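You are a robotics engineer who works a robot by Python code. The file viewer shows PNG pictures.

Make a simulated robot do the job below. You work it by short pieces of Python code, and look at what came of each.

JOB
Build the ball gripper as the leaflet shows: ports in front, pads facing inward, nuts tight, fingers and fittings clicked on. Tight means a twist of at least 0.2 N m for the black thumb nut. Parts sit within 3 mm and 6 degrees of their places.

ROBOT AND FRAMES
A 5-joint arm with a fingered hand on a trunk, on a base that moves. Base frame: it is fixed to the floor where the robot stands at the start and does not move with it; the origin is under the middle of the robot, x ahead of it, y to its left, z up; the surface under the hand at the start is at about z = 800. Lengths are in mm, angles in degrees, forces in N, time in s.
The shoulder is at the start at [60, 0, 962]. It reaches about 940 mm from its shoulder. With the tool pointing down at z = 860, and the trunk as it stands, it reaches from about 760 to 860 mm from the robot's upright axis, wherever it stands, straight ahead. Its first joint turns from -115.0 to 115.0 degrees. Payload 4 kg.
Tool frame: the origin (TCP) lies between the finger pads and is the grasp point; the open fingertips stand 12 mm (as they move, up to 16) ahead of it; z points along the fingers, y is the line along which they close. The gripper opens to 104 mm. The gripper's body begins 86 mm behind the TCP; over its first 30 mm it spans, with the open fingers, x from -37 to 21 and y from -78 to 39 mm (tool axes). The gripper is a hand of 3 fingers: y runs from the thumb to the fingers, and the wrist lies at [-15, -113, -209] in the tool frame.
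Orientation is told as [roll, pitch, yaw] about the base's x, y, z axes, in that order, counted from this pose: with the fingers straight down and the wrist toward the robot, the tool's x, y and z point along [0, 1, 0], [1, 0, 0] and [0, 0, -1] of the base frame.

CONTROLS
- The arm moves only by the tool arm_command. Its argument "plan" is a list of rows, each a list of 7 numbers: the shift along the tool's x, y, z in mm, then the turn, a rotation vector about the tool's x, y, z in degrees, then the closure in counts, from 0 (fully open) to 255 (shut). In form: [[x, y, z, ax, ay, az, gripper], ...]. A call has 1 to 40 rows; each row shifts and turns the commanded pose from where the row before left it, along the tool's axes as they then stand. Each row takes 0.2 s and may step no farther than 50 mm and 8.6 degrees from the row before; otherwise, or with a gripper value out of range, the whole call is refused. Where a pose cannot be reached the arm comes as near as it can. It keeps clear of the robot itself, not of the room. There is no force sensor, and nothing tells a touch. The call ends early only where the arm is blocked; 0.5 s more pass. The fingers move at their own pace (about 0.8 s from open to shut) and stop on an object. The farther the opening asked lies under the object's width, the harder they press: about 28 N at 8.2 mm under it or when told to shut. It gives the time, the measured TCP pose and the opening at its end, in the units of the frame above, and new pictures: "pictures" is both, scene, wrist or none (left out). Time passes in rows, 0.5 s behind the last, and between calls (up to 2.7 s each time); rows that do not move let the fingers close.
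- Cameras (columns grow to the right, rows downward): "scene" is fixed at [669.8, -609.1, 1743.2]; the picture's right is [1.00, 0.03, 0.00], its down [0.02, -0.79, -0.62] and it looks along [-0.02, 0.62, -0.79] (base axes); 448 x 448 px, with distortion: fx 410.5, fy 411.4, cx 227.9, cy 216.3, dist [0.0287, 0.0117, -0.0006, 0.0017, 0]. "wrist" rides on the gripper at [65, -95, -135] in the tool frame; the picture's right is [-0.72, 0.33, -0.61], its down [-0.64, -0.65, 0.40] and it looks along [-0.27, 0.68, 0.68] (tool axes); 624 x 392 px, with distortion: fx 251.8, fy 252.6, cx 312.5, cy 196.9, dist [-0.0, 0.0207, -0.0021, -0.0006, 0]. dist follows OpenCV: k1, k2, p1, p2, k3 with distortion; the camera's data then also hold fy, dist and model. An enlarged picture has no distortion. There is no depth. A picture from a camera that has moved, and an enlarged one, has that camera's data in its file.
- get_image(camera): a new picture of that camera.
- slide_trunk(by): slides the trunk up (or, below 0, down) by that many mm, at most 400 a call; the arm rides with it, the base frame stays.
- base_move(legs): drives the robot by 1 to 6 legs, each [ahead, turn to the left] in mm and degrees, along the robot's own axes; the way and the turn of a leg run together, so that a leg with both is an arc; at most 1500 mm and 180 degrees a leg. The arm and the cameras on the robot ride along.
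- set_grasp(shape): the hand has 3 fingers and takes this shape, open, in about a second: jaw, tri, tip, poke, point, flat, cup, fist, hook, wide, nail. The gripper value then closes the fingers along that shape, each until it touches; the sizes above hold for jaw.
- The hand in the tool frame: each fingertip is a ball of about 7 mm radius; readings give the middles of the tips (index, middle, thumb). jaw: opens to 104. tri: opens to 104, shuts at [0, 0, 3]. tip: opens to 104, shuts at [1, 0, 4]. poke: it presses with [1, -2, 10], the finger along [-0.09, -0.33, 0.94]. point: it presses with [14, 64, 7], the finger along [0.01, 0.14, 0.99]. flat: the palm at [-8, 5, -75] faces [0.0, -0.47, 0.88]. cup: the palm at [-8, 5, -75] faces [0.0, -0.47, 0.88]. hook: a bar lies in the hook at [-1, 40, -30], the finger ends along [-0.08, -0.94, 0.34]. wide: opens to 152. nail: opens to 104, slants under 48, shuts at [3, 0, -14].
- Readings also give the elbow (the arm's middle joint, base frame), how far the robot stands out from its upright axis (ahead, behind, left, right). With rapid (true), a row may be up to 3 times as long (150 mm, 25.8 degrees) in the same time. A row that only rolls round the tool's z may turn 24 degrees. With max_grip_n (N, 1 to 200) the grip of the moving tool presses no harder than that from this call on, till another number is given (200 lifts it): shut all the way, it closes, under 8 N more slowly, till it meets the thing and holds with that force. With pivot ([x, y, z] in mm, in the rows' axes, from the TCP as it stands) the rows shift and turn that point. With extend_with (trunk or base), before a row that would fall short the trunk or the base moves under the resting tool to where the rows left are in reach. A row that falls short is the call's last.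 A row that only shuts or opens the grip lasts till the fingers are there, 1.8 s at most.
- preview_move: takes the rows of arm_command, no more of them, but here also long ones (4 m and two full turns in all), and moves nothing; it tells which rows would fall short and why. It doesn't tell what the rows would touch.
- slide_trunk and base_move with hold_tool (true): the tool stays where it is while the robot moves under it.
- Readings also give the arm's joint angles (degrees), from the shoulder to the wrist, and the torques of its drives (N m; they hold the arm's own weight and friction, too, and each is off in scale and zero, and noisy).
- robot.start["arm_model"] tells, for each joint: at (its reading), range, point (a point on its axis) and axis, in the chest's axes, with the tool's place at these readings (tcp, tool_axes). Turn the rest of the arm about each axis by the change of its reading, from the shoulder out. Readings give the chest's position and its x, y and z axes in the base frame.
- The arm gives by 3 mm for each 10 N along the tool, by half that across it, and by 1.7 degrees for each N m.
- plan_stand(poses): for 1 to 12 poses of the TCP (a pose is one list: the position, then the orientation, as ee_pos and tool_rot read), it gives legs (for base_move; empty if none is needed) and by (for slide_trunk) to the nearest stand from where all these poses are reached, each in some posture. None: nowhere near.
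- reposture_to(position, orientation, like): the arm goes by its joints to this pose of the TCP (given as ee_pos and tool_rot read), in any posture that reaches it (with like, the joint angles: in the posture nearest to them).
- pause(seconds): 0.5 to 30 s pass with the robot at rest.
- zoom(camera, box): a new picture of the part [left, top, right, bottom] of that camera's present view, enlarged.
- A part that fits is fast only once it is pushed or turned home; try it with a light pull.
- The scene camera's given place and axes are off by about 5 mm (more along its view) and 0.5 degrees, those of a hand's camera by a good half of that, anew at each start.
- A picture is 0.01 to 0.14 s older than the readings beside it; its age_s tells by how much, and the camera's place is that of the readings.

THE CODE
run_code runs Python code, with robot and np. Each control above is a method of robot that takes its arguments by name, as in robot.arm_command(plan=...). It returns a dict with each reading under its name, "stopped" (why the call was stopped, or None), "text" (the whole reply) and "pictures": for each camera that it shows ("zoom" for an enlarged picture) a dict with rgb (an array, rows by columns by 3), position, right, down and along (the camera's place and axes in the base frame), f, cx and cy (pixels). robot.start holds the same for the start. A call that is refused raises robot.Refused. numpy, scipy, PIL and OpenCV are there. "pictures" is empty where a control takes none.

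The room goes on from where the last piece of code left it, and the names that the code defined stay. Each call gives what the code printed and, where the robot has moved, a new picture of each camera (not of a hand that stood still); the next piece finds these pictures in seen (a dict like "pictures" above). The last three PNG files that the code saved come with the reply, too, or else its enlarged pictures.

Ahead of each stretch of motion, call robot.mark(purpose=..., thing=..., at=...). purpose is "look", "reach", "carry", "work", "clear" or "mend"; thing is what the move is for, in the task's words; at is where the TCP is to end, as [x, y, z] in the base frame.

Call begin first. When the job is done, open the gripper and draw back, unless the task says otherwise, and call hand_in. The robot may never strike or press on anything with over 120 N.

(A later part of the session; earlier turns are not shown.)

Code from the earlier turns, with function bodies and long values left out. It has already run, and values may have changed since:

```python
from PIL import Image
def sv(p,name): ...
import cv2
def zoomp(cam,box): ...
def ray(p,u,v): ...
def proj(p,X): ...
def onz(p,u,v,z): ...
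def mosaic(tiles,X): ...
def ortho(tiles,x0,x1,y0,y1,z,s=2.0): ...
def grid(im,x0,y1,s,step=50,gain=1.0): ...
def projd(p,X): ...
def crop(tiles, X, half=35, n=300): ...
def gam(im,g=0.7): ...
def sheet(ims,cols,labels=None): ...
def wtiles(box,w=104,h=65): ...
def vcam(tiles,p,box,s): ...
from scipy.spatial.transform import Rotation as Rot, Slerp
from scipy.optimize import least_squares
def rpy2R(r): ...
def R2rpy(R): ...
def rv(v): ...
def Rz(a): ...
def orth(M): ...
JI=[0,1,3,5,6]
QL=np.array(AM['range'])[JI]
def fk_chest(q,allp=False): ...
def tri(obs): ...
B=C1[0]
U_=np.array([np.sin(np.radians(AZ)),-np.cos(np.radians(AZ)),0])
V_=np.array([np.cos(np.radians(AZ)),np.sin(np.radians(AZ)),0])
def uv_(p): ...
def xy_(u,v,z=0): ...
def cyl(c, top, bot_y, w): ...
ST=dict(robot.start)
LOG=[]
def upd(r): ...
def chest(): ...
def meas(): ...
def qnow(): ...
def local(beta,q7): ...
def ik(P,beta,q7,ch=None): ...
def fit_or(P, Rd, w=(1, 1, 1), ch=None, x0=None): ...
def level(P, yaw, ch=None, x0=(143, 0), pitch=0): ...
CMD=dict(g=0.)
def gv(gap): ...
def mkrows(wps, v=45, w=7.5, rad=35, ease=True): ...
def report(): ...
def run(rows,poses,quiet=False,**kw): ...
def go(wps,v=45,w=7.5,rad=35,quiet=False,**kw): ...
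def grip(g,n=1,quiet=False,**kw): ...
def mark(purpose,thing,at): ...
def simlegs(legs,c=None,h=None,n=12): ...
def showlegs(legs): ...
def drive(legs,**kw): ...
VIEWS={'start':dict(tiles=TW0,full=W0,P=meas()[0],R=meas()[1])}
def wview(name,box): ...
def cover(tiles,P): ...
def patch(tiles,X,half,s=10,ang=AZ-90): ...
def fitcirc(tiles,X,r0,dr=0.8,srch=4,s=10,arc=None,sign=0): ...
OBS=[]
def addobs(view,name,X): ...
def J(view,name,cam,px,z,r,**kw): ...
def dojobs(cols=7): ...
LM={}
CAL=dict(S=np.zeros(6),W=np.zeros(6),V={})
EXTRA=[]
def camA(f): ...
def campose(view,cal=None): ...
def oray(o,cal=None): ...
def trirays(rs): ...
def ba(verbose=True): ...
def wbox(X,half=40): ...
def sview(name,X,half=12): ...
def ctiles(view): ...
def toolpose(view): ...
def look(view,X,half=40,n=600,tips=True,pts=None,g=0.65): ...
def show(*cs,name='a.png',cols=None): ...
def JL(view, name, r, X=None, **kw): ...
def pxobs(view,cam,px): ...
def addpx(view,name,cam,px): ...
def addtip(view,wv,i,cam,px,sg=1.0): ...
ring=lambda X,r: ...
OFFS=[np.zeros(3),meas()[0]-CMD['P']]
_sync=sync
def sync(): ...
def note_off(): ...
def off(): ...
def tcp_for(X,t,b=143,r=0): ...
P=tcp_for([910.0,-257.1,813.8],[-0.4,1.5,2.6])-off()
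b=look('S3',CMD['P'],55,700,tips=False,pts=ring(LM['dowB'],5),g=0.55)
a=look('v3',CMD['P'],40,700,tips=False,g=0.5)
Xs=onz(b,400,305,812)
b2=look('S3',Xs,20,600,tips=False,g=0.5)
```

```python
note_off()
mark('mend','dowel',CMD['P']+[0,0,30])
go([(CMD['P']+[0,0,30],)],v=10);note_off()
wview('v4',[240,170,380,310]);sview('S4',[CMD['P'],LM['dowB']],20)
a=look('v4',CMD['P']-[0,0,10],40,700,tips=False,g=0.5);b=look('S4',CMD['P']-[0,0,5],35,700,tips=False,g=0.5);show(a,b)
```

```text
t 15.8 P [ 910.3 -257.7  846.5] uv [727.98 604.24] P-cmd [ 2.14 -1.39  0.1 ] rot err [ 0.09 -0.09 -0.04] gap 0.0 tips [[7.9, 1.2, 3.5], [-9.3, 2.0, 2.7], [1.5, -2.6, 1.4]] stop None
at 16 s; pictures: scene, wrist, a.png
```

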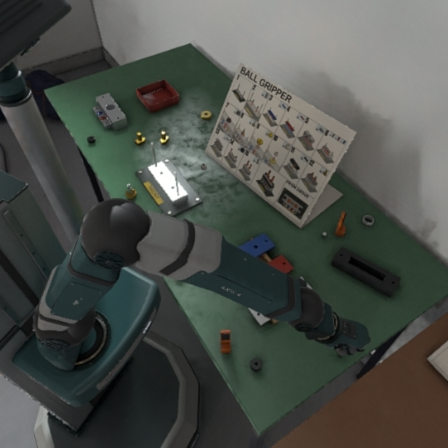

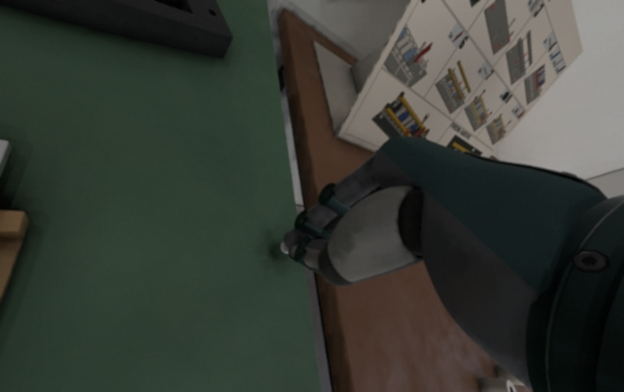

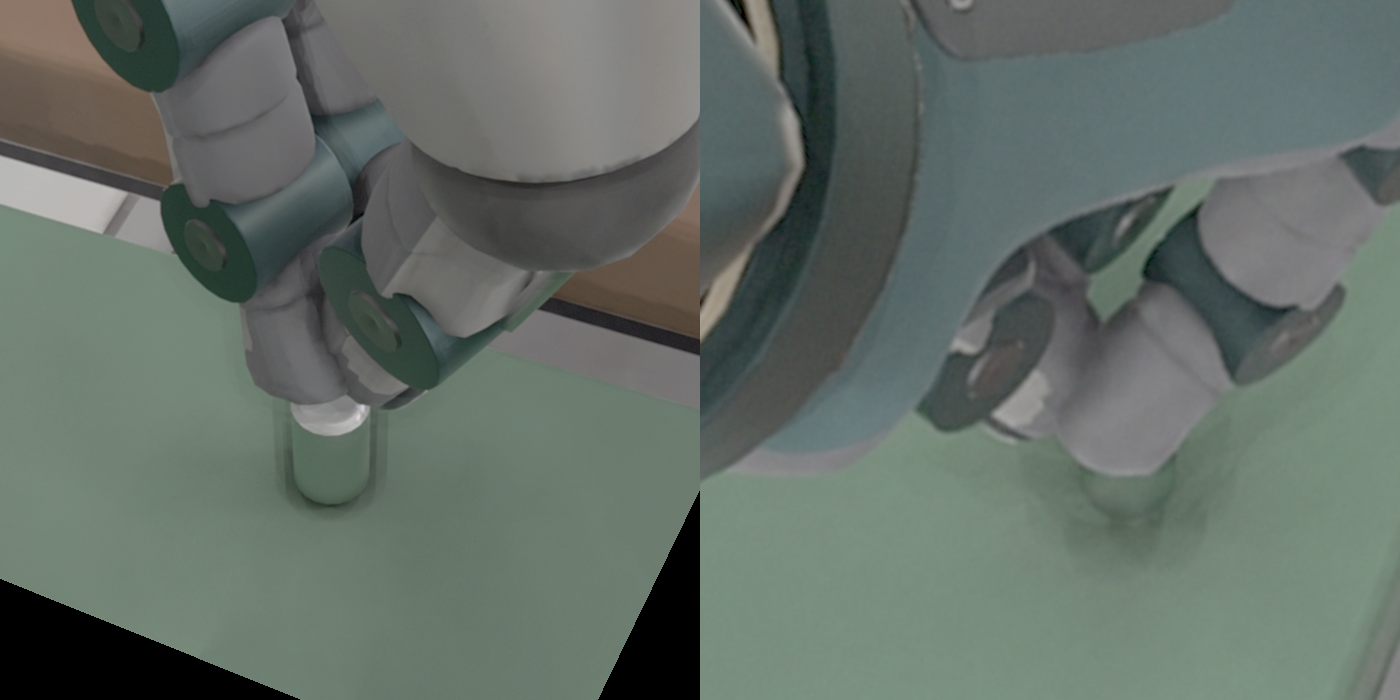

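```python
def circ(view,X,r,**kw): return fitcirc(ctiles(view),X,r,**kw)
X=onz(a,330,410,817.3)
Xd,rr,im=circ('v4',X,5,dr=0.15,srch=2,arc=(140,330));print(Xd,rr)
a2=look('v4',Xd-[0,0,7],16,400,tips=False,pts=np.r_[ring(Xd,5),ring(Xd-[0,0,14.5],5)]);b2=look('S4',Xd-[0,0,7],16,400,tips=False,pts=np.r_[ring(Xd-[0,0,14.5],5)],g=0.5)
mark('mend','dowel',Xd+[0,0,15])
r=upd(robot.set_grasp(shape='tip'));CMD['g']=0;report()
P=tcp_for([Xd[0],Xd[1],832],[1,0,3.5])-off()
go([(P,143,0,gv(26))],v=5,ease=False) if False else go([(P,143,0,gv(26))],v=6);note_off()
wview('v5',[240,170,380,310]);sview('S5',[CMD['P'],Xd],20)
a=look('v5',CMD['P']-[0,0,10],35,600,g=0.6,pts=ring(Xd,5));b=look('S5',CMD['P']-[0,0,5],35,600,g=0.55,pts=ring(Xd,5));show(a,b);show(a2,b2,name='b.png')
```

```text
[ 915.07 -258.06  817.3 ] 5.100113372097654
t 16.7 P [ 910.3 -257.7  846.1] uv [727.98 604.24] P-cmd [ 2.14 -1.39 -0.3 ] rot err [ 0.09  0.01 -0.04] gap 94.0 tips [[2.0, 58.1, 3.1], [-10.7, -5.4, -45.1], [0.5, -54.1, 2.7]] stop None
Traceback (most recent call last):
  File "code22", line 8, in <module>
    P=tcp_for([Xd[0],Xd[1],832],[1,0,3.5])-off()
      ~~~~~~~^^^^^^^^^^^^^^^^^^^^^^^^^^^^^
  File "code18", line 10, in tcp_for
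    for i in range(4):P=np.array(X,float)-ik(P,b,r)[1]@np.array(t,float)
                                          ~~^^^^^^^
  File "code11", line 24, in ik
    q2=t1-a1; q4=e+a1-a2
                 ~~~~^~~
TypeError: unsupported operand type(s) for -: 'float' and 'dict'
at 17 s; pictures: scene, wrist
```

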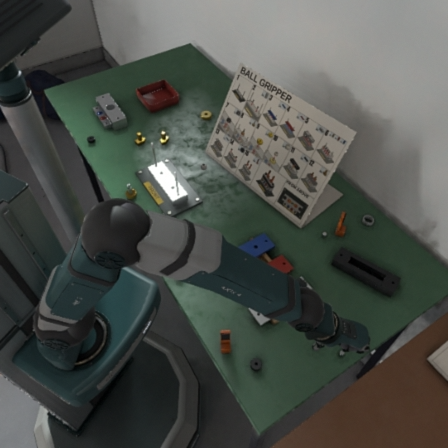

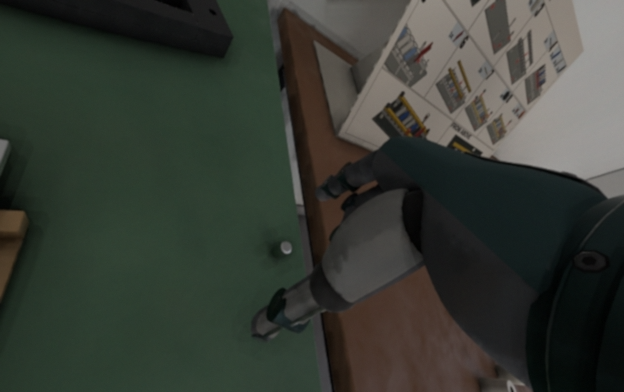

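```python
im_a2,im_b2=a2,b2
def _mk():
    _,_,PS=fk_chest([0,0,0,0,0],True);La=PS[2]-PS[1];Lb=PS[3]-PS[2]
    l1=np.hypot(La[0],La[2]);l2=np.hypot(Lb[0],Lb[2]);a1=np.degrees(np.arctan2(La[0],La[2]));a2=np.degrees(np.arctan2(Lb[0],Lb[2]))
    def ik(P,beta,q7,ch=None):
        c,h=ch or chest()
        d,R=local(beta,q7); x=Rz(-h)@(np.asarray(P,float)-c)-np.array([60,0,0.])
        rho=np.hypot(x[0],x[1]); a=np.degrees(np.arctan2(x[1],x[0])-np.arcsin(np.clip(d[1]/rho,-1,1)))
        rr=np.sqrt(max(rho**2-d[1]**2,0))-d[0]; zz=x[2]-d[2]; D=np.hypot(rr,zz)
        e=np.degrees(np.arccos(np.clip((D*D-l1*l1-l2*l2)/(2*l1*l2),-1,1)))
        t1=np.degrees(np.arctan2(rr,zz)-np.arctan2(l2*np.sin(np.radians(e)),l1+l2*np.cos(np.radians(e))))
        q2=t1-a1; q4=e+a1-a2
        q=np.array([-a,q2,q4,beta-q2-q4,q7])
        return q,Rz(h+a)@R,bool(D<l1+l2-3 and np.all(q>QL[:,0]+1) and np.all(q<QL[:,1]-1))
    return ik
ik=_mk()
def ring(X,r,n=18):
    t=np.radians(np.arange(n)*360/n);return np.array(X,float)+r*np.c_[np.cos(t),np.sin(t),0*t]
P=tcp_for([Xd[0],Xd[1],829],[1,0,3.5])-off()
go([(P,143,0,gv(26))],v=6);note_off()
wview('v5',[240,170,380,310]);sview('S5',[CMD['P'],Xd],20)
a=look('v5',CMD['P']-[0,0,10],35,600,g=0.6,pts=ring(Xd,5));b=look('S5',CMD['P']-[0,0,5],35,600,g=0.55,pts=ring(Xd,5));show(a,b);show(im_a2,im_b2,name='b.png')
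```

```text
t 18.0 P [ 913.8 -258.8  832. ] uv [730.87 606.5 ] P-cmd [ 0.26 -0.68 -0.1 ] rot err [-0.01  0.01  0.02] gap 38.3 tips [[-0.3, 25.4, 3.8], [-8.8, -3.7, -47.1], [-0.3, -25.6, 2.4]] stop None
at 18 s; pictures: scene, wrist, a.png, b.png
```

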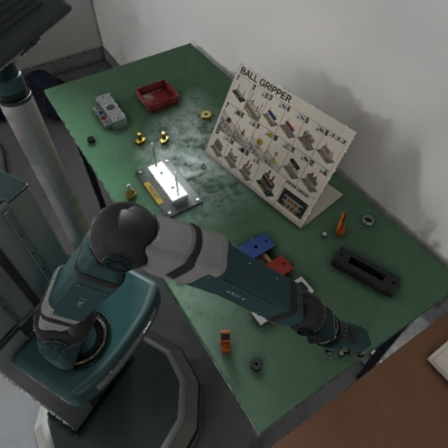

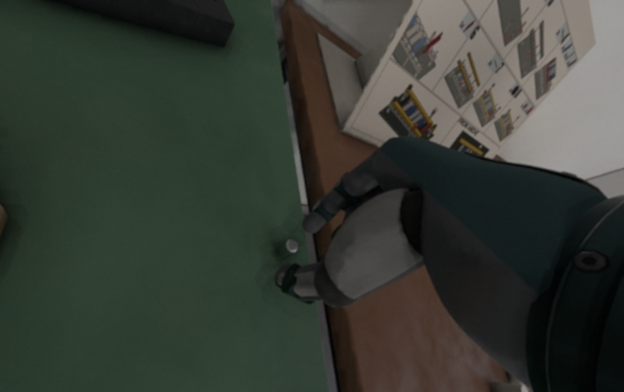

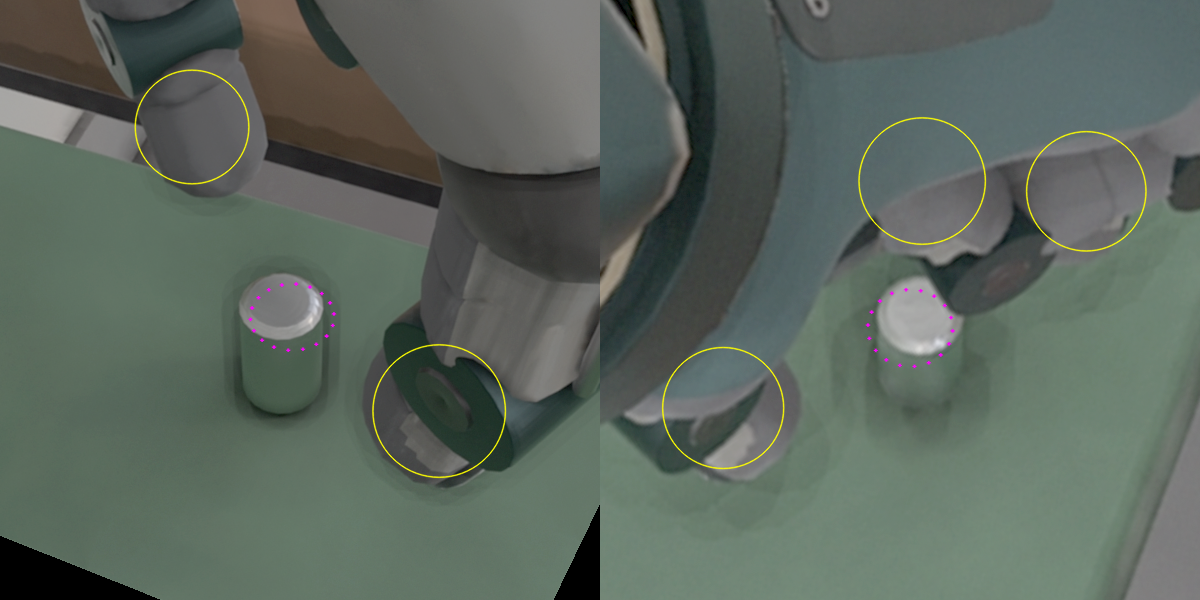

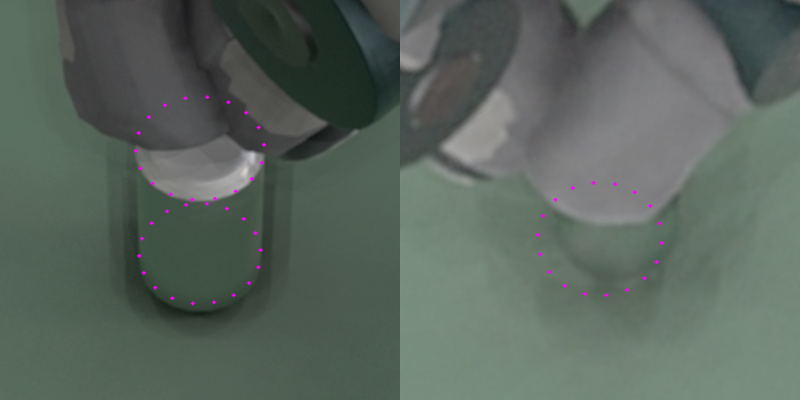

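```python
def intool(view,cam,px,zt):
    P,R=toolpose(view);c=R.T@(cam['position']-P);d=R.T@ray(cam,*px);return c+d*(zt-c[2])/d[2]
print('index',intool('v5',a,(207,140),3.8),'thumb',intool('v5',a,(435,415),2.4))
Xw,rr,im=circ('v5',onz(a,281,306,817.3),5,dr=0.3,srch=2);Xs,r2,im2=circ('S5',onz(b,319,316,817.3),5,dr=0.1,srch=2,arc=(120,380))
P,R=toolpose('v5');print(Xw,rr,Xs,r2,R.T@(Xw-P),R.T@(Xs-P))
for k,v in VIEWS.items():
    if k[0]!='S':print(k,v['R'].T@(v['full']['position']-v['P']),v['full']['position'],Rot.from_matrix(v['R'].T@camA(v['full'])).as_rotvec(degrees=True))
show(im,im2)
```

```text
index [-0.71 22.43  3.8 ] thumb [  0.35 -25.84   2.4 ]
[ 917.11 -257.83  817.3 ] 5.003051319611262 [ 916.98 -257.42  817.3 ] 5.035272546715725 [ 1.06  3.28 14.7 ] [ 1.47  3.14 14.7 ]
start [  64.31  -95.56 -135.24] [ 347.6  301.9 1154.8] [-38.8   47.89 134.43]
v1 [  62.84  -96.36 -134.46] [ 732.4 -126.8 1154.8] [-38.83  47.86 134.44]
v2 [  63.59  -95.49 -135.57] [ 818.9 -193.3  980.4] [-38.83  47.86 134.29]
v3 [  63.86  -96.61 -134.09] [ 815.  -190.9  951.5] [-38.81  47.75 134.39]
v4 [  64.2   -98.79 -134.66] [ 813.1 -191.   981.1] [-38.95  47.62 134.38]
v5 [  63.07  -96.21 -135.8 ] [ 819.5 -192.9  967.8] [-38.69  47.81 134.39]
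at 18 s; pictures: a.png
```

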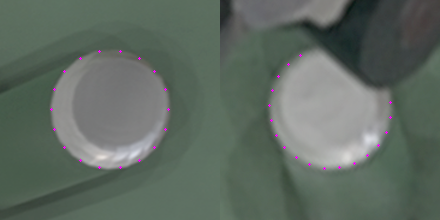

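```python
wv=[k for k in VIEWS if k[0]!='S']
MT=np.mean([VIEWS[k]['R'].T@(VIEWS[k]['full']['position']-VIEWS[k]['P']) for k in wv],0)
MR=Rot.from_matrix([VIEWS[k]['R'].T@camA(VIEWS[k]['full']) for k in wv]).mean().as_matrix()
def fuse(P,R,full):
    Rf=Rot.from_matrix([R,camA(full)@MR.T]).mean().as_matrix();return (P+full['position']-Rf@MT)/2,Rf
for k in wv:
    v=VIEWS[k];v['P0']=v['P'].copy();v['R0']=v['R'].copy();v['P'],v['R']=fuse(v['P0'],v['R0'],v['full'])
cmds=dict(v1=[835.3,-176.8,1019.8],v2=[912,-259,845],v3=[908.16,-256.31,816.4],v4=[908.16,-256.31,846.4],v5=CMD['P'])
for k,c in cmds.items():print(k,VIEWS[k]['P']-c)
for L in LOG:
    q=np.array(L['joint angles'])[JI];A=np.array(L['chest axes']).T;print(np.array(L['chest position'])+A@fk_chest(q)[0],L['ee_pos'],L['chest position'])
def campose(view,cal=None):
    cal=cal or CAL;f=VIEWS[view]['full'];A=VIEWS[view].setdefault('A',camA(f))
    if view[0]=='S': return f['position']+cal['S'][:3],A@rv(cal['S'][3:])
    d=cal['V'].get(view,np.zeros(6));Rt=rv(d[3:])@VIEWS[view]['R']
    return VIEWS[view]['P']+d[:3]+Rt@(MT+cal['W'][:3]),Rt@MR@rv(cal['W'][3:])
def fused():
    full=robot.get_image(camera='wrist')['pictures']['wrist'];return fuse(*meas(),full)+(full,)
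def wview(name,box):
    P,R,full=fused()
    VIEWS[name]=dict(tiles=wtiles(box),full=full,P=P,R=R,tips=np.array(ST['fingertips']),cmd=CMD['P'].copy());return VIEWS[name]
def note_off(): OFFS.append(fused()[0]-CMD['P'])
addpx('v5','dowB2',a,proj(a,Xw));addpx('S5','dowB2',b,proj(b,Xs))
EXTRA.append(lambda L,c:(L['dowB2'][2]-L['dowB'][2])/0.1)
sd=ba();print(LM['dowB2'],LM['dowB'],LM['dowL'])
```

```text
v1 [ 0.13 -0.39 -0.25]
v2 [ 1.26 -0.73  0.33]
v3 [ 1.57 -0.78  0.45]
v4 [ 0.93 -1.18 -0.06]
v5 [ 0.4  -0.9   0.28]
[ 462.36  304.43 1019.24] [462.1, 304.5, 1019.0] [0.1, 0.6, 962.4]
[ 835.41 -176.49 1020.14] [835.3, -176.8, 1019.8] [284.1, -227.6, 962.5]
[ 912.23 -257.98  846.18] [912.7, -259.7, 845.0] [284.0, -227.6, 962.6]
[ 908.73 -255.82  816.8 ] [909.7, -257.1, 817.0] [284.2, -227.6, 962.5]
[ 908.63 -255.92  816.83] [909.8, -257.2, 817.3] [284.1, -227.7, 962.5]
[ 908.96 -255.77  846.56] [910.3, -257.7, 846.5] [284.0, -227.6, 962.5]
[ 909.15 -255.87  846.5 ] [910.3, -257.7, 846.1] [284.2, -227.7, 962.5]
[ 912.83 -258.1   832.02] [913.8, -258.8, 832.0] [284.2, -227.7, 962.5]
S [-3.59  6.98 -7.32  0.21  0.21 -0.14] [2.61 1.77 2.92 0.12 0.13 0.07]
W [ 0.42  0.23 -1.45  0.12  0.05 -0.35] [0.72 0.82 1.04 0.12 0.13 0.11]
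rms 0.11132149926430694 []
start [-0.01  0.03  0.06 -0.01  0.02  0.01]
v1 [ 0.18 -0.08  0.18 -0.02 -0.03  0.02]
v2 [-0.04 -0.08 -0.1   0.   -0.    0.01]
v5 [-0.1   0.06 -0.09  0.    0.    0.  ]
[ 917.24 -257.43  817.54] [ 910.17 -257.09  817.54] [444.47 274.6  835.93]
at 18 s; pictures: none, as the robot has not moved
```

```python
OFFS[:]=[VIEWS[k]['P']-c for k,c in cmds.items()][1:]
P=tcp_for([917.2,-257.4,813.8],[0,-0.7,3.0])-off()
mark('reach','dowel',P)
go([(P,143,0,gv(17))],v=6);note_off()
grip(255,max_grip_n=10)
wview('v6',[240,170,380,310]);sview('S6',[CMD['P'],Xd],20)
X=LM['dowB2'];a=look('v6',CMD['P']-[0,0,3],22,550,g=0.6,pts=np.r_[ring(X,5),ring(X-[0,0,14.5],5)]);b=look('S6',CMD['P'],25,550,g=0.55,pts=ring(X,5));show(a,b)
```

```text
t 19.5 P [ 917.9 -255.9  817.3] uv [730.8  611.52] P-cmd [1.04 0.62 0.75] rot err [ 0.09  0.01 -0.05] gap 16.1 tips [[0.9, 15.1, 4.1], [-8.8, -3.7, -47.1], [-0.4, -16.3, 3.0]] stop None
t 20.8 P [ 917.8 -255.9  817.4] uv [730.74 611.44] P-cmd [0.94 0.62 0.85] rot err [ 0.09  0.01 -0.05] gap 8.6 tips [[0.9, 9.1, 4.1], [-8.4, -2.8, -52.3], [0.2, -9.3, 2.3]] stop None
at 21 s; pictures: scene, wrist, a.png
```

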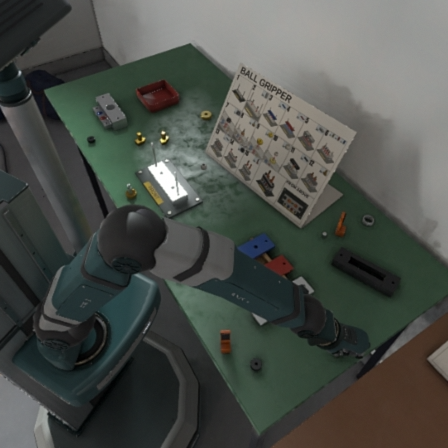

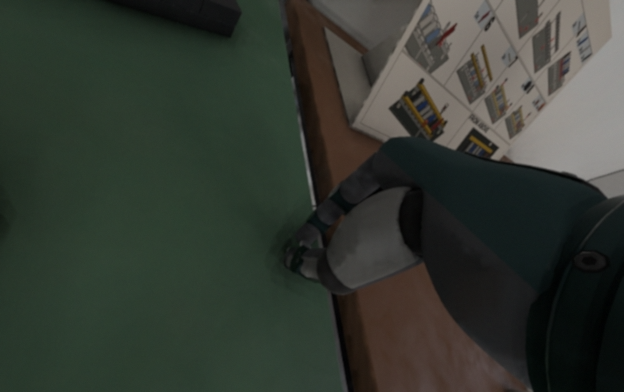

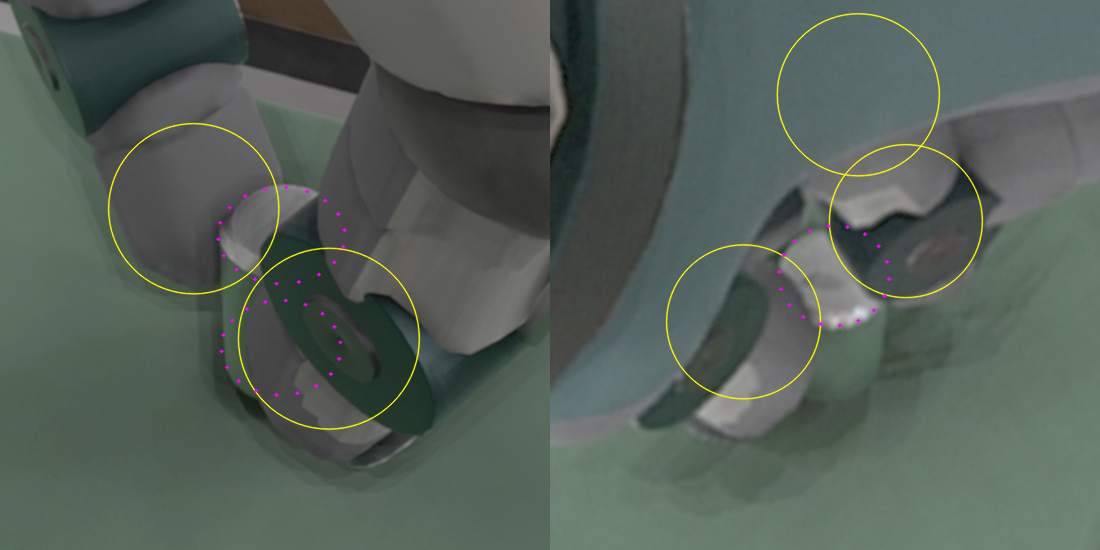

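```python
def lmz(view,name,z):
    o=[o for o in OBS if o[0]==view and o[1]==name][0];c,d=oray(o);return c+d*(z-c[2])/d[2]
Xw,rr,im=circ('v6',LM['dowB2'],5,dr=0.05,srch=1.2,arc=(75,200));P,R=toolpose('v6');tD=R.T@(Xw-P);print('dowel top ring in tool',tD,rr)
XR=lmz('S','dowR',LM['dowL'][2]);print(XR,np.linalg.norm(XR-LM['dowL']))
Pt=tcp_for(XR+[0,0,15.3+24],tD)
mark('carry','dowel',Pt-[0,0,28])
P0=CMD['P'].copy()
go([(P0+[0,0,60],),((P0+Pt)/2*[1,1,0]+[20,20,960],),(Pt*[1,1,0]+[0,0,975],),(Pt,)],rad=30);OFFS[:]=[];note_off()
v=wview('v7',[0,60,400,392]);sview('S7',[CMD['P'],XR],20)
a=look('v7',CMD['P']-[0,0,20],110,1000,g=0.65,tips=False,pts=np.r_[ring(XR,5.5),ring(LM['dowL'],5.5)]);b=look('S7',CMD['P']-[0,0,10],60,500,g=0.6,tips=False,pts=ring(XR,5.5));show(a);show(b,name='b.png')
```

```text
dowel top ring in tool [-1.3   0.08 -0.16] 4.575025022757669
[485.38 215.13 835.93] 72.18212662154022
t 25.1 P [481.5 212.9 873.7] uv [ 97.27 517.4 ] P-cmd [-2.62 -2.58 -1.37] rot err [-0.29  0.09  0.27] gap 8.4 tips [[1.0, 9.8, 3.9], [-8.5, -1.8, -59.0], [1.1, -10.5, 1.3]] stop None
at 25 s; pictures: scene, wrist, a.png, b.png
```

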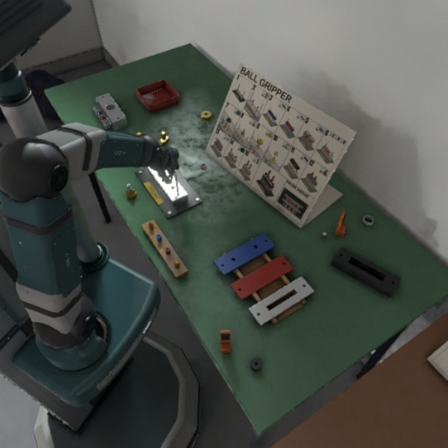

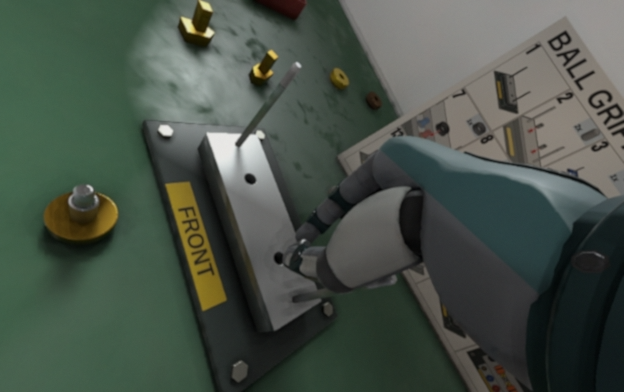

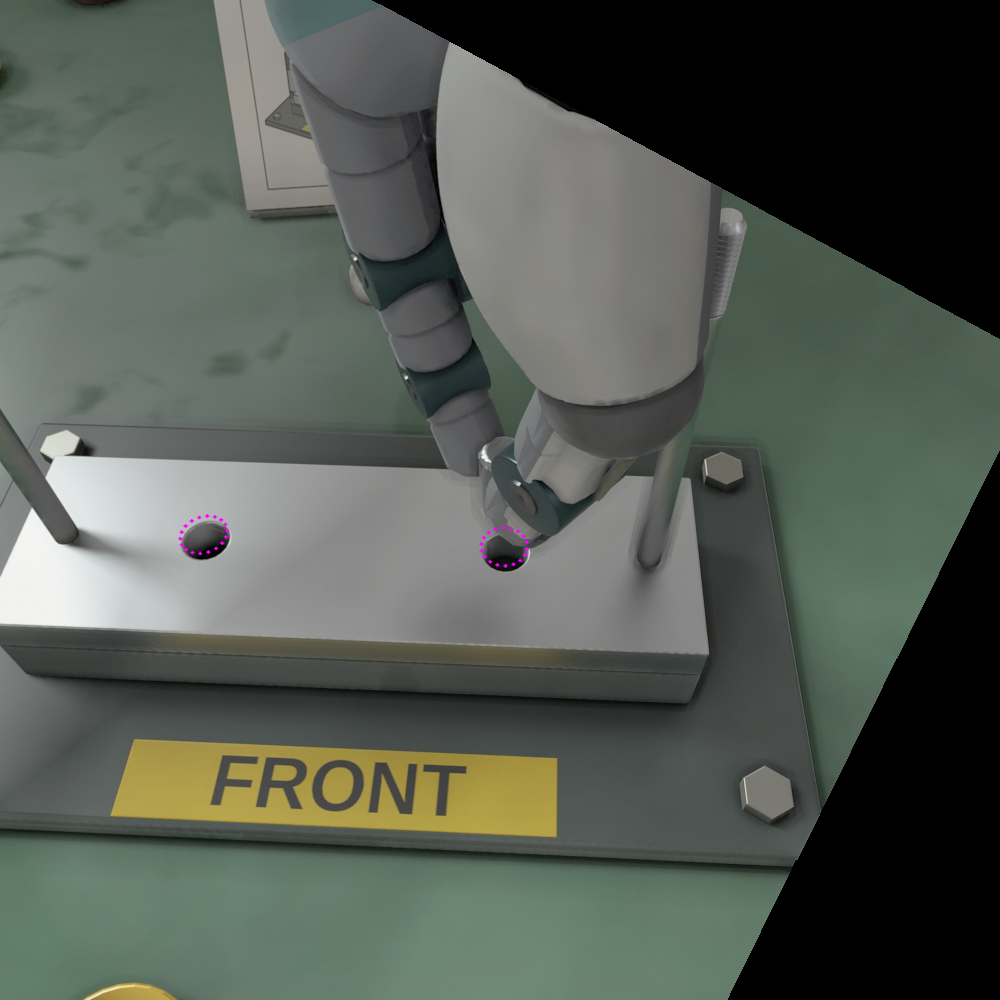

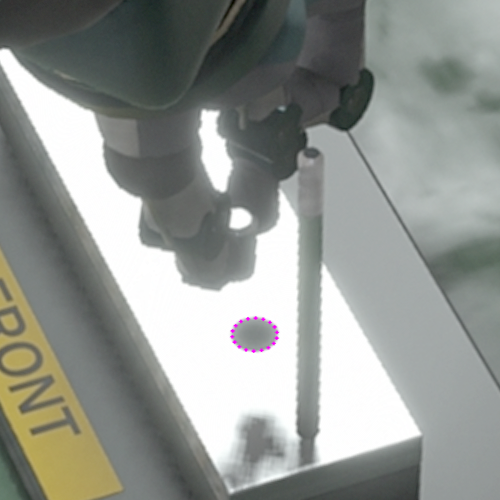

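```python
def fitshape(tiles,X,pts,nrm,srch=3,s=10,angs=(0,),rot=False):
    # pts,nrm: outline in table axes (mm) round X
    pts=np.asarray(pts,float);nrm=np.asarray(nrm,float)
    half=np.abs(pts).max()*(1.2 if len(angs)>1 else 1)+srch+2;im=patch(tiles,X,half,s);n=im.shape[0];c0=(n-1)/2
    f=cv2.GaussianBlur(np.sqrt(im.astype(np.float32)),(0,0),1.2);gx=cv2.Sobel(f,cv2.CV_32F,1,0);gy=cv2.Sobel(f,cv2.CV_32F,0,1)
    def G(px,py,N):
        px=px.astype(np.float32);py=py.astype(np.float32)
        return np.linalg.norm(cv2.remap(gx,px,py,cv2.INTER_LINEAR)*N[:,0:1]+cv2.remap(gy,px,py,cv2.INTER_LINEAR)*N[:,1:2],axis=-1)
    def tf(a):
        M=Rz(a)[:2,:2];return pts@M.T*[s,-s],nrm@M.T*[1,-1]
    gs=np.arange(-srch*s,srch*s+1,1.5);CX,CY=[a.ravel() for a in np.meshgrid(c0+gs,c0+gs)];best=(-1,)
    for a in angs:
        p,N=tf(a);sc=np.sqrt(G(CX[:,None]+p[:,0],CY[:,None]+p[:,1],N)).mean(1);i=sc.argmax()
        if sc[i]>best[0]:best=(sc[i],CX[i],CY[i],a)
    x=np.array(best[1:],float)
    for it in range(2):
        p,N=tf(x[2]);o=np.arange(-3,3.1,0.25)[:,None];g=G(x[0]+p[:,0]+o*N[:,0],x[1]+p[:,1]+o*N[:,1],N);w=np.clip(g-0.6*g.max(0),0,None)+1e-9
        E=x[:2]+p+N*((o*w).sum(0)/w.sum(0))[:,None];wt=np.sqrt(np.minimum(g.max(0)/np.median(g.max(0)),1));a0=x[2]
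        x=least_squares(lambda y:np.r_[wt*((E-y[:2]-tf(y[2])[0])*N).sum(1),(y[2]-a0)*(0.01 if rot else 100)],x,loss='soft_l1',f_scale=0.5).x
    Xo=np.array(X,float)+U_*(x[0]-c0)/s-V_*(x[1]-c0)/s;m=220 if n<500 else 600
    k=m/n;v=cv2.resize(gam(im,0.6),(m,m),interpolation=cv2.INTER_AREA if k<1 else cv2.INTER_CUBIC)
    for q in (x[:2]+tf(x[2])[0])[::max(1,len(pts)//(m//10))]: cv2.circle(v,(int((q[0]+.5)*k),int((q[1]+.5)*k)),1,(255,0,255),-1)
    return Xo,x[2],v
def poly(vs,closed=True,step=0.6,trim=0.12):
    vs=np.array(vs,float);P=[];N=[]
    for a,b in zip(vs,np.roll(vs,-1,0)) if closed else zip(vs[:-1],vs[1:]):
        L=np.linalg.norm(b-a);d=(b-a)/L;tr=min(trim*L,1.5)
        for t in np.linspace(tr,L-tr,max(2,int(L/step))):P.append(a+d*t);N.append([d[1],-d[0]])
    return np.array(P),np.array(N)
HEX=poly([(6.3*np.cos(t),6.3*np.sin(t)) for t in np.radians(np.arange(6)*60)])
def feat(view,name,X,kind,**kw):
    t=ctiles(view)
    if kind=='hex':Xo,a,v=fitshape(t,X,*HEX,angs=range(0,60,5),rot=True,**kw)
    elif isinstance(kind,tuple):Xo,a,v=fitshape(t,X,*poly([(8*kind[0],0),(0,0),(0,8*kind[1])],False),**kw)
    else:Xo,a,v=fitcirc(t,X,kind,**kw);a*=2
    c,A=campose(view);d=A.T@(Xo-c);OBS[:]=[o for o in OBS if not(o[0]==view and o[1]==name)];OBS.append((view,name,d[0]/d[2],d[1]/d[2]))
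    FI.append((v,f'{view} {name} {a:.1f}'));return Xo
FI=[]
def showf(cols=8,m=170):
    Image.fromarray(sheet([cv2.resize(f[0],(m,m),interpolation=cv2.INTER_AREA) for f in FI],min(cols,len(FI)),[f[1] for f in FI])).save('f.png');FI.clear()
Bc=crop(ctiles('S'),(460,270,800),115,640)
def sX(px,z):  # pixel of the first scene crop -> calibrated point at height z
    d=ray(B,*px);c,A=campose('S');d=A@VIEWS['S']['A'].T@d;return c+d*(z-c[2])/d[2]
FE={}
for nm,px,z_,kind in [('boltBL',(332,146),812.9,'hex'),('boltFL',(91,209),812.9,'hex'),('boltBR',(543,517),812.9,'hex'),('boltFR',(280,595),812.9,'hex'),('labFL',(104,309),808.5,(1,1)),('labBL',(152,297),808.5,(1,-1)),('labFR',(200,508),808.5,(-1,1)),('labBR',(249,493),808.5,(-1,-1))]:
    FE[nm]=(feat('S',nm,sX(px,z_),kind,srch=2),kind)
for nm in ('boltBL','boltFL','labFL','labBL'):feat('start',nm,*FE[nm])
for nm in ('boltFL','boltBR','boltFR','labFL','labBL','labFR','labBR'):feat('v7',nm,*FE[nm])
feat('v7','dowL',LM['dowL'],5.5,dr=0.3);feat('v7','dowR',XR,5.5,dr=0.3,arc=(140,400));feat('v7','cap',LM['cap'],6.3,dr=0.3,srch=5)
showf()
```

```text
at 25 s; pictures: f.png
```

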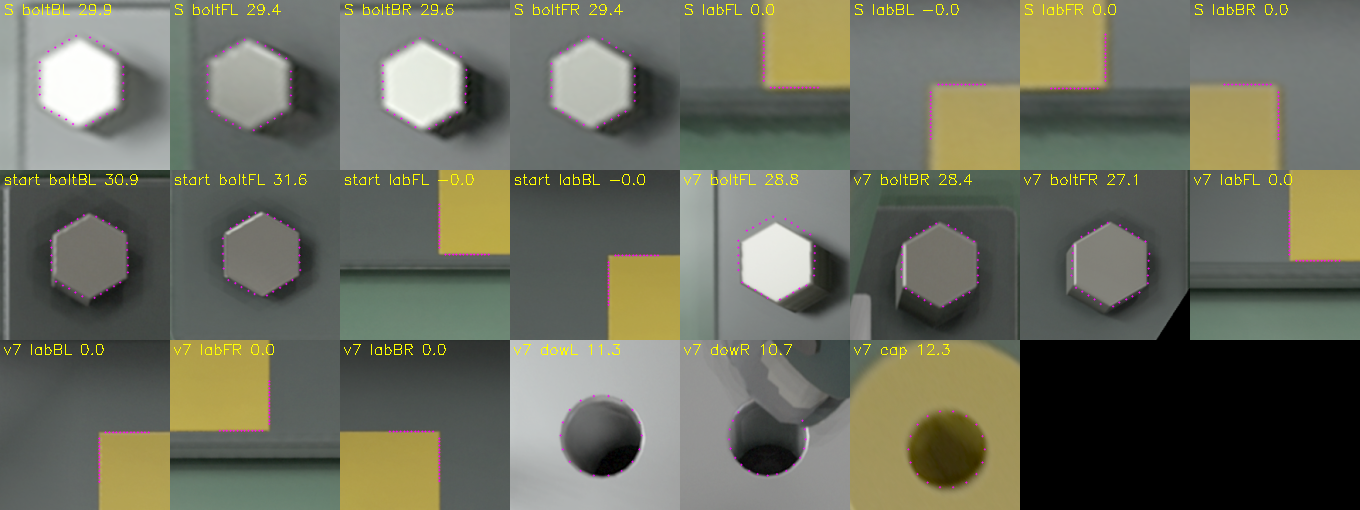

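```python
HEX=poly([(5.9*np.cos(t),5.9*np.sin(t)) for t in np.radians(np.arange(6)*60)])
for v_,ns in (('S',('boltBL','boltFL','boltBR','boltFR')),('start',('boltBL','boltFL')),('v7',('boltFL','boltBR','boltFR'))):
    for nm in ns:feat(v_,nm,*FE[nm],srch=2)
feat('v7','dowR',XR,5.65,dr=0.05,arc=(140,400));feat('start','dowL',LM['dowL'],5.65,dr=0.05);FI.clear()
OBS[:]=[o for o in OBS if o[1] not in('redBL','redBR','covBL','baseBL','baseFL','studRt')]
EXTRA.append(lambda L,c:[(L['dowL'][2]-L['dowR'][2])/0.1,(L['boltFL'][2]-L['boltFR'][2])/0.1,(L['boltBR'][2]-L['boltFR'][2])/0.1,(L['labFL'][2]-L['labFR'][2])/0.1,(L['labBL'][2]-L['labBR'][2])/0.1,(L['labFL'][2]-L['labBL'][2])/0.1])
sd=ba()
for k in ('dowL','dowR','boltFL','boltFR','boltBL','boltBR','labFL','labFR','labBL','labBR'):print(k,LM[k],uv_(LM[k]),sd[k])
def azi(d):return np.degrees(np.arctan2(d[1],d[0]))
print([azi(LM[b_]-LM[a_]) for a_,b_ in (('dowL','dowR'),('boltFL','boltFR'),('boltBL','boltBR'),('labFL','labFR'))])
P,R=toolpose('v7');Xt=P+R@tD
a=look('v7',Xt-[0,0,7],16,600,tips=False,pts=np.r_[ring(Xt,5),ring(Xt-[0,0,14.5],5)]);b=look('S7',Xt-[0,0,7],20,600,tips=False,pts=np.r_[ring(Xt,5),ring(Xt-[0,0,14.5],5)],g=0.8);show(a,b)
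```

```text
S [-3.66  7.54 -8.7   0.18  0.23 -0.17] [2.25 1.65 2.46 0.11 0.11 0.07]
W [ 0.16  0.64 -1.21  0.06  0.04 -0.38] [0.64 0.64 0.94 0.1  0.11 0.08]
rms 0.07818864401909643 []
v1 [ 0.23 -0.06  0.17 -0.02 -0.04  0.04]
v2 [-0.04 -0.15 -0.13  0.   -0.    0.01]
v5 [-0.11  0.02 -0.08  0.    0.    0.  ]
v7 [ 0.19  0.18  0.24  0.03 -0.   -0.03]
dowL [444.75 274.04 834.82] [ 26.07 521.75] [0.67 0.62 1.05]
dowR [485.49 214.66 834.8 ] [ 98.08 521.68] [0.66 0.57 1.06]
boltFL [371.57 297.52 812.62] [-34.73 474.74] [0.71 0.67 1.04]
boltFR [481.57 137.8  812.62] [159.2  474.92] [0.64 0.53 1.04]
boltBL [449.11 350.74 812.61] [-34.68 568.78] [0.74 0.71 1.08]
boltBR [559.09 191.   812.62] [159.27 568.94] [0.68 0.57 1.05]
labFL [388.94 252.69 808.93] [ 12.05 463.66] [0.68 0.63 1.05]
labFR [445.67 170.33 808.94] [112.05 463.76] [0.65 0.54 1.06]
labBL [403.85 262.93 808.93] [ 12.05 481.75] [0.68 0.64 1.05]
labBR [460.58 180.57 808.94] [112.06 481.85] [0.65 0.55 1.06]
[np.float64(-55.54860852526647), np.float64(-55.444912464217694), np.float64(-55.452658489445525), np.float64(-55.43999217788902)]
at 25 s; pictures: a.png
```

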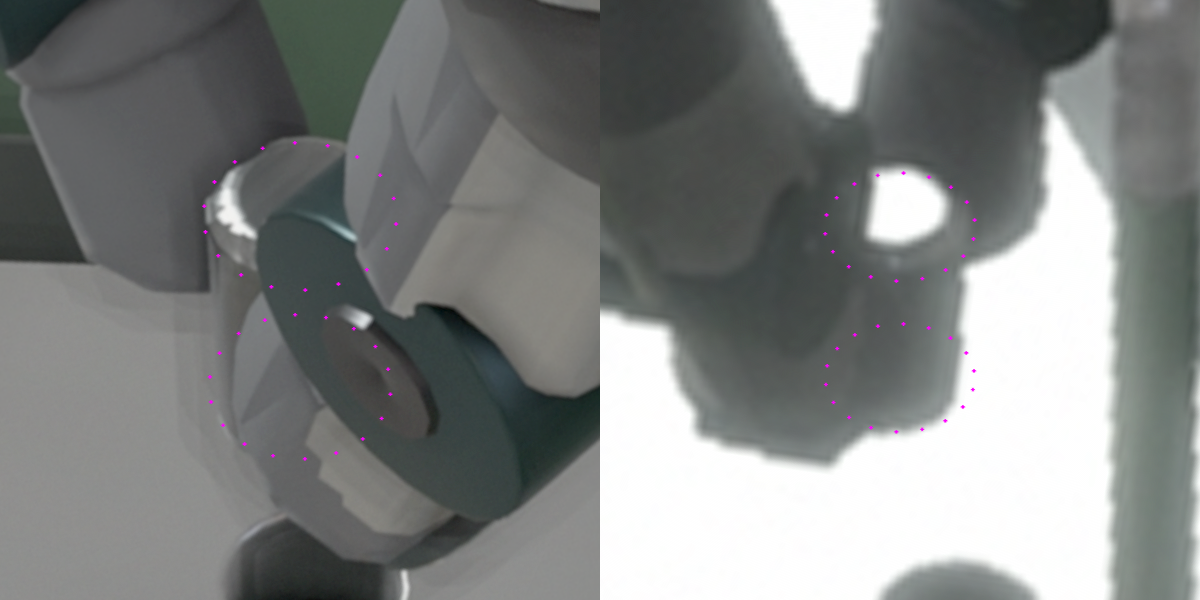

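```python
ASM=(LM['dowL']+LM['dowR'])/2;ASM[:2]=(ASM[:2]+sum(LM[k][:2] for k in('boltFL','boltFR','boltBL','boltBR'))/4)/2
AZ=34.55;U_=Rz(AZ-90)[:,0];V_=Rz(AZ)[:,0]
def asm(u,v,z=0): return ASM+u*U_+v*V_+[0,0,z]
def aim(view,t,X,b=None,r=None):
    # commanded TCP that brings tool point t to X, from the pose measured in this view
    b=CMD['b'] if b is None else b;r=CMD['r'] if r is None else r
    P,R=toolpose(view);dP=P-CMD['P'];dR=R@CMD['R'].T;Q=CMD['P'].copy()
    for i in range(5):Q=np.array(X,float)-dP-dR@ik(Q,b,r)[1]@np.array(t,float)
    return Q
tB=np.array([-0.85,-1.2,15.1])
print(toolpose('v7')[1])
Q=aim('v7',tB,asm(36,0,2),140.3,0)
go([(Q+[0,0,8],140.3,0),(Q,)],v=9,rad=4)
BASEF=dict(boltFL='hex',boltFR='hex',boltBL='hex',boltBR='hex',labFL=(1,1),labBL=(1,-1),labFR=(-1,1),labBR=(-1,-1))
def resect(view,names,kinds=None,prior=1.0,show_=True):
    kinds=kinds or BASEF;xy=[]
    for nm in names:
        k=kinds[nm];feat(view,nm,LM[nm],k,**(dict(dr=0.05,srch=2.5) if isinstance(k,float) else dict(srch=2.5)));xy.append(OBS[-1][2:])
    X=np.array([LM[n] for n in names]);xy=np.array(xy)
    def res(x,raw=False):
        c,A=campose(view,dict(CAL,V={view:x}));d=(X-c)@A;e=(d[:,:2]-xy*d[:,2:])
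        if raw:return e
        e=e/0.1;return np.r_[(e/np.sqrt(np.sqrt(1+(e**2).sum(1,keepdims=True)/4))).ravel(),x/prior/[.6,.6,.6,.07,.07,.07]]
    s=least_squares(res,np.zeros(6));CAL['V'][view]=s.x;print('resect',s.x,'res',np.linalg.norm(res(s.x,True),axis=1))
    if show_:showf()
    else:FI.clear()
wview('v8',[100,60,400,392]);sview('S8',[CMD['P'],XR],20)
BASEF['dowL']=5.65;BASEF['dowR']=5.65
resect('v8',['boltFL','boltFR','labFL','labBL','labFR','labBR','dowL'])
P,R=toolpose('v8');print('bottom vs hole',Rz(AZ-90).T@(P+R@tB-asm(36,0)))
H=asm(36,0);pts_=np.r_[ring(H,5.65),ring(P+R@tB+[0,0,0.9],5)]
a=look('v8',H+[0,0,7],16,600,tips=False,pts=pts_);b=look('S8',H+[0,0,7],20,600,tips=False,pts=pts_,g=0.8);show(a,b)
```

```text
[[-0.95  0.32 -0.  ]
 [ 0.32  0.95 -0.  ]
 [ 0.   -0.   -1.  ]]
t 26.3 P [487.5 216.6 853.8] uv [ 98.07 524.36] P-cmd [-0.78 -0.82  0.66] rot err [-0.17 -0.16  0.15] gap 8.5 tips [[1.0, 9.8, 3.9], [-8.5, -1.8, -59.0], [1.0, -8.9, 1.2]] stop None
resect [ 0.   -0.09 -0.99 -0.01 -0.01 -0.02] res [0.09 0.07 0.01 0.04 0.07 0.06 0.1 ]
bottom vs hole [0.42 2.08 2.84]
at 26 s; pictures: scene, wrist, f.png, a.png
```

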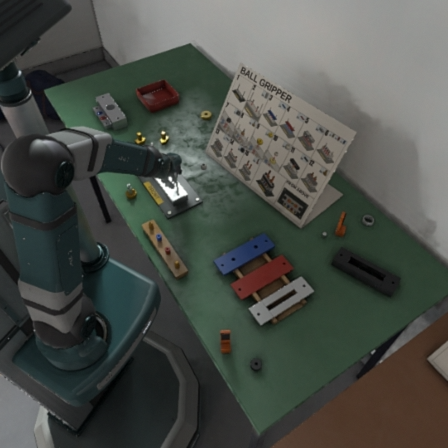

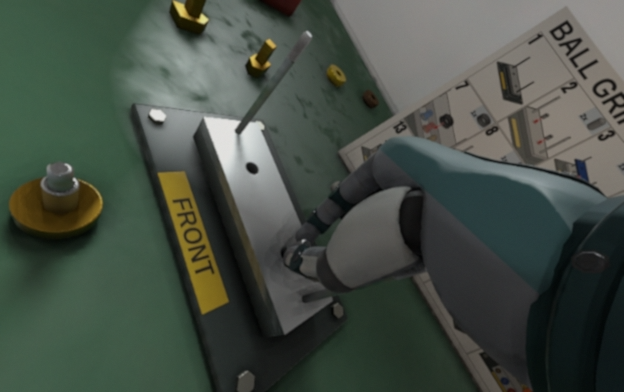

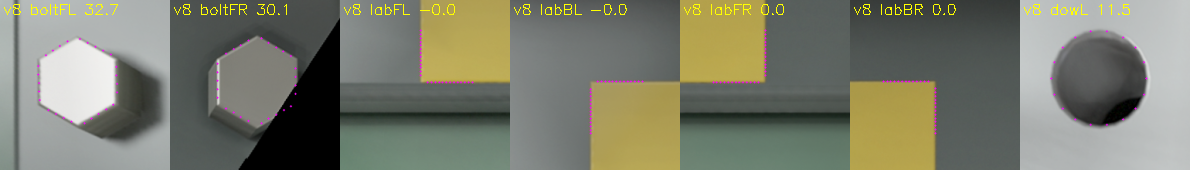

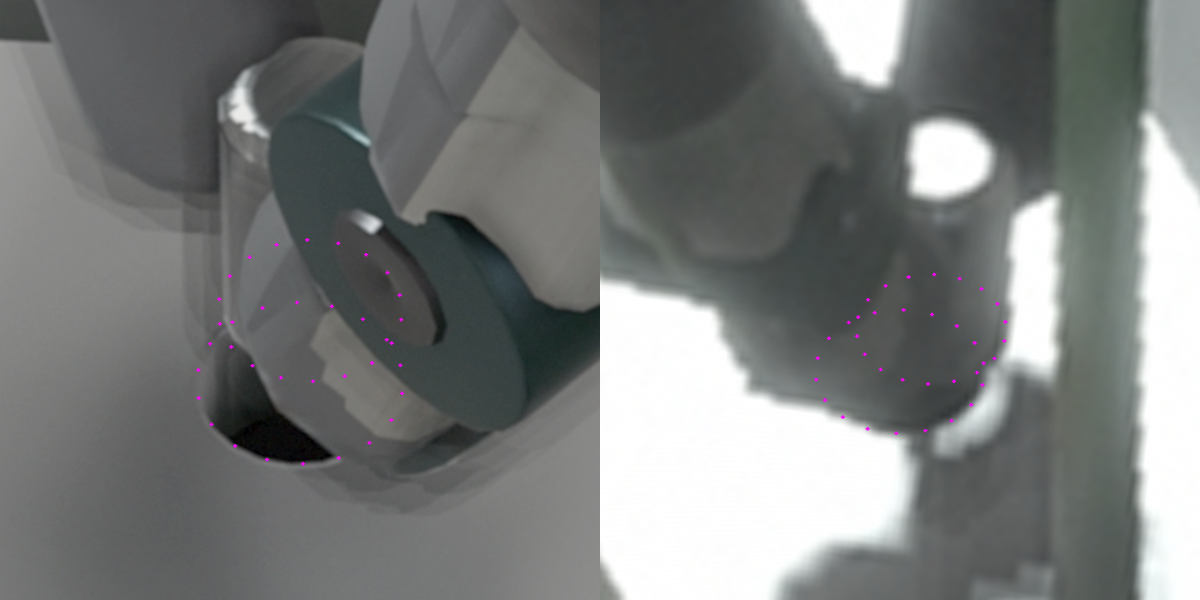

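```python
tB=tB+[-0.15,0,0]
Q=aim('v8',tB,asm(36,0,1.0))
go([(Q,)],v=2)
wview('v9',[100,60,400,392]);resect('v9',['boltFL','labFL','labBL','labFR','labBR','dowL'],show_=False)
P,R=toolpose('v9');print('bottom vs hole',Rz(AZ-90).T@(P+R@tB-asm(36,0)))
```

```text
t 27.1 P [486.9 214.6 850.8] uv [ 99.38 522.73] P-cmd [ 0.72 -2.03 -0.5 ] rot err [-0.04 -0.1   0.05] gap 8.5 tips [[1.0, 9.8, 3.9], [-8.5, -1.8, -59.0], [1.0, -8.9, 1.2]] stop None
resect [-0.43  0.12 -1.01 -0.01 -0.   -0.02] res [0.08 0.04 0.04 0.03 0.03 0.1 ]
bottom vs hole [-0.05  0.23  0.36]
at 27 s; pictures: scene, wrist, 298_zoom.png, 299_zoom.png, 300_zoom.png
```

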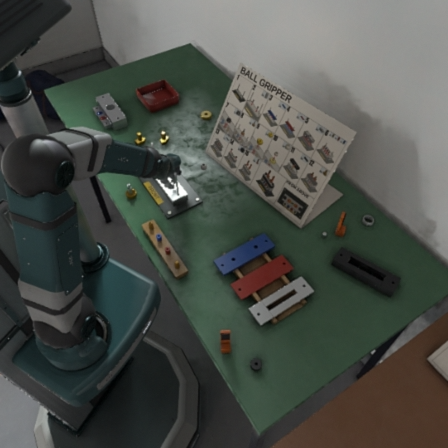

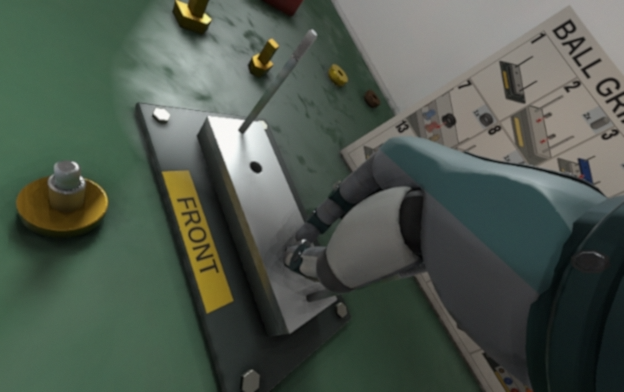

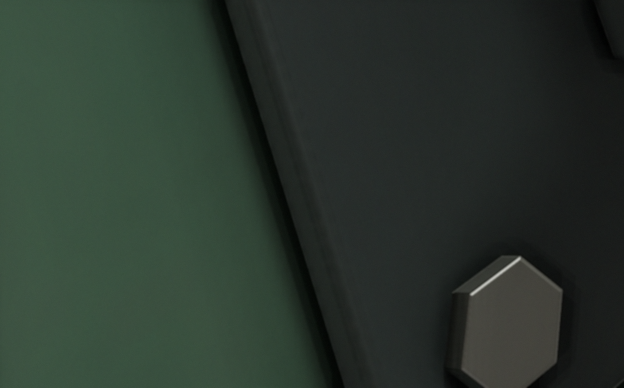

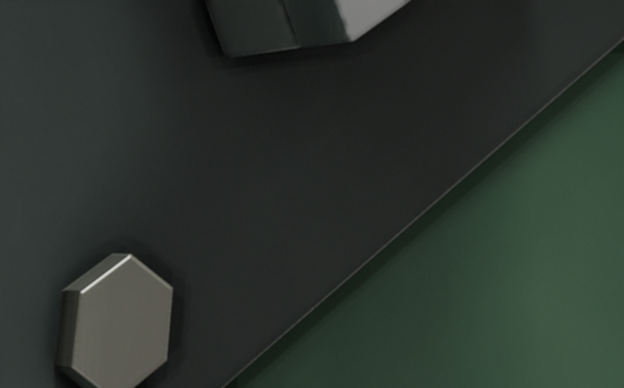

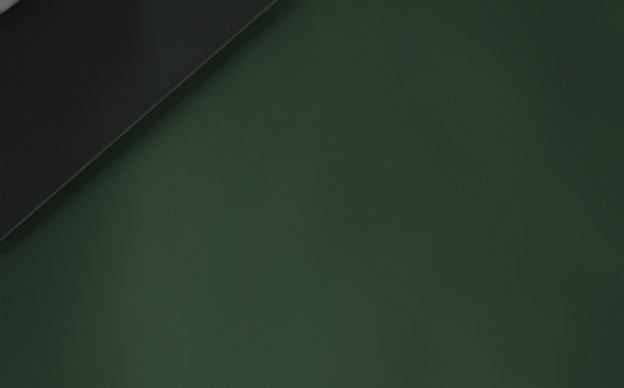

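```python
mark('work','dowel',CMD['P']-[0,0,4.8])
Q=aim('v9',tB,asm(36,0,-4.5))
go([(Q,)],v=2)
wview('v10',[100,60,400,392]);resect('v10',['boltFL','labFL','labBL','labFR','labBR','dowL'],show_=False);sview('S10',[CMD['P'],XR],20)
P,R=toolpose('v10');print('bottom vs hole',Rz(AZ-90).T@(P+R@tB-asm(36,0)))
pts_=np.r_[ring(H,5.65),ring(P+R@tD,5)]
a=look('v10',H+[0,0,7],16,450,tips=False,pts=pts_);b=look('S10',H+[0,0,7],20,450,tips=False,pts=pts_,g=0.8);show(a,b)
```

```text
t 28.0 P [485.7 215.4 846.9] uv [ 98.04 522.2 ] P-cmd [-0.32 -1.06  0.45] rot err [-0.14 -0.07  0.05] gap 8.5 tips [[1.0, 9.8, 3.9], [-8.5, -1.8, -59.0], [1.0, -8.9, 1.2]] stop None
resect [-0.35 -0.01 -0.75 -0.01 -0.01 -0.  ] res [0.12 0.04 0.05 0.03 0.03 0.11]
bottom vs hole [-0.56  0.19 -3.85]
at 28 s; pictures: scene, wrist, a.png
```

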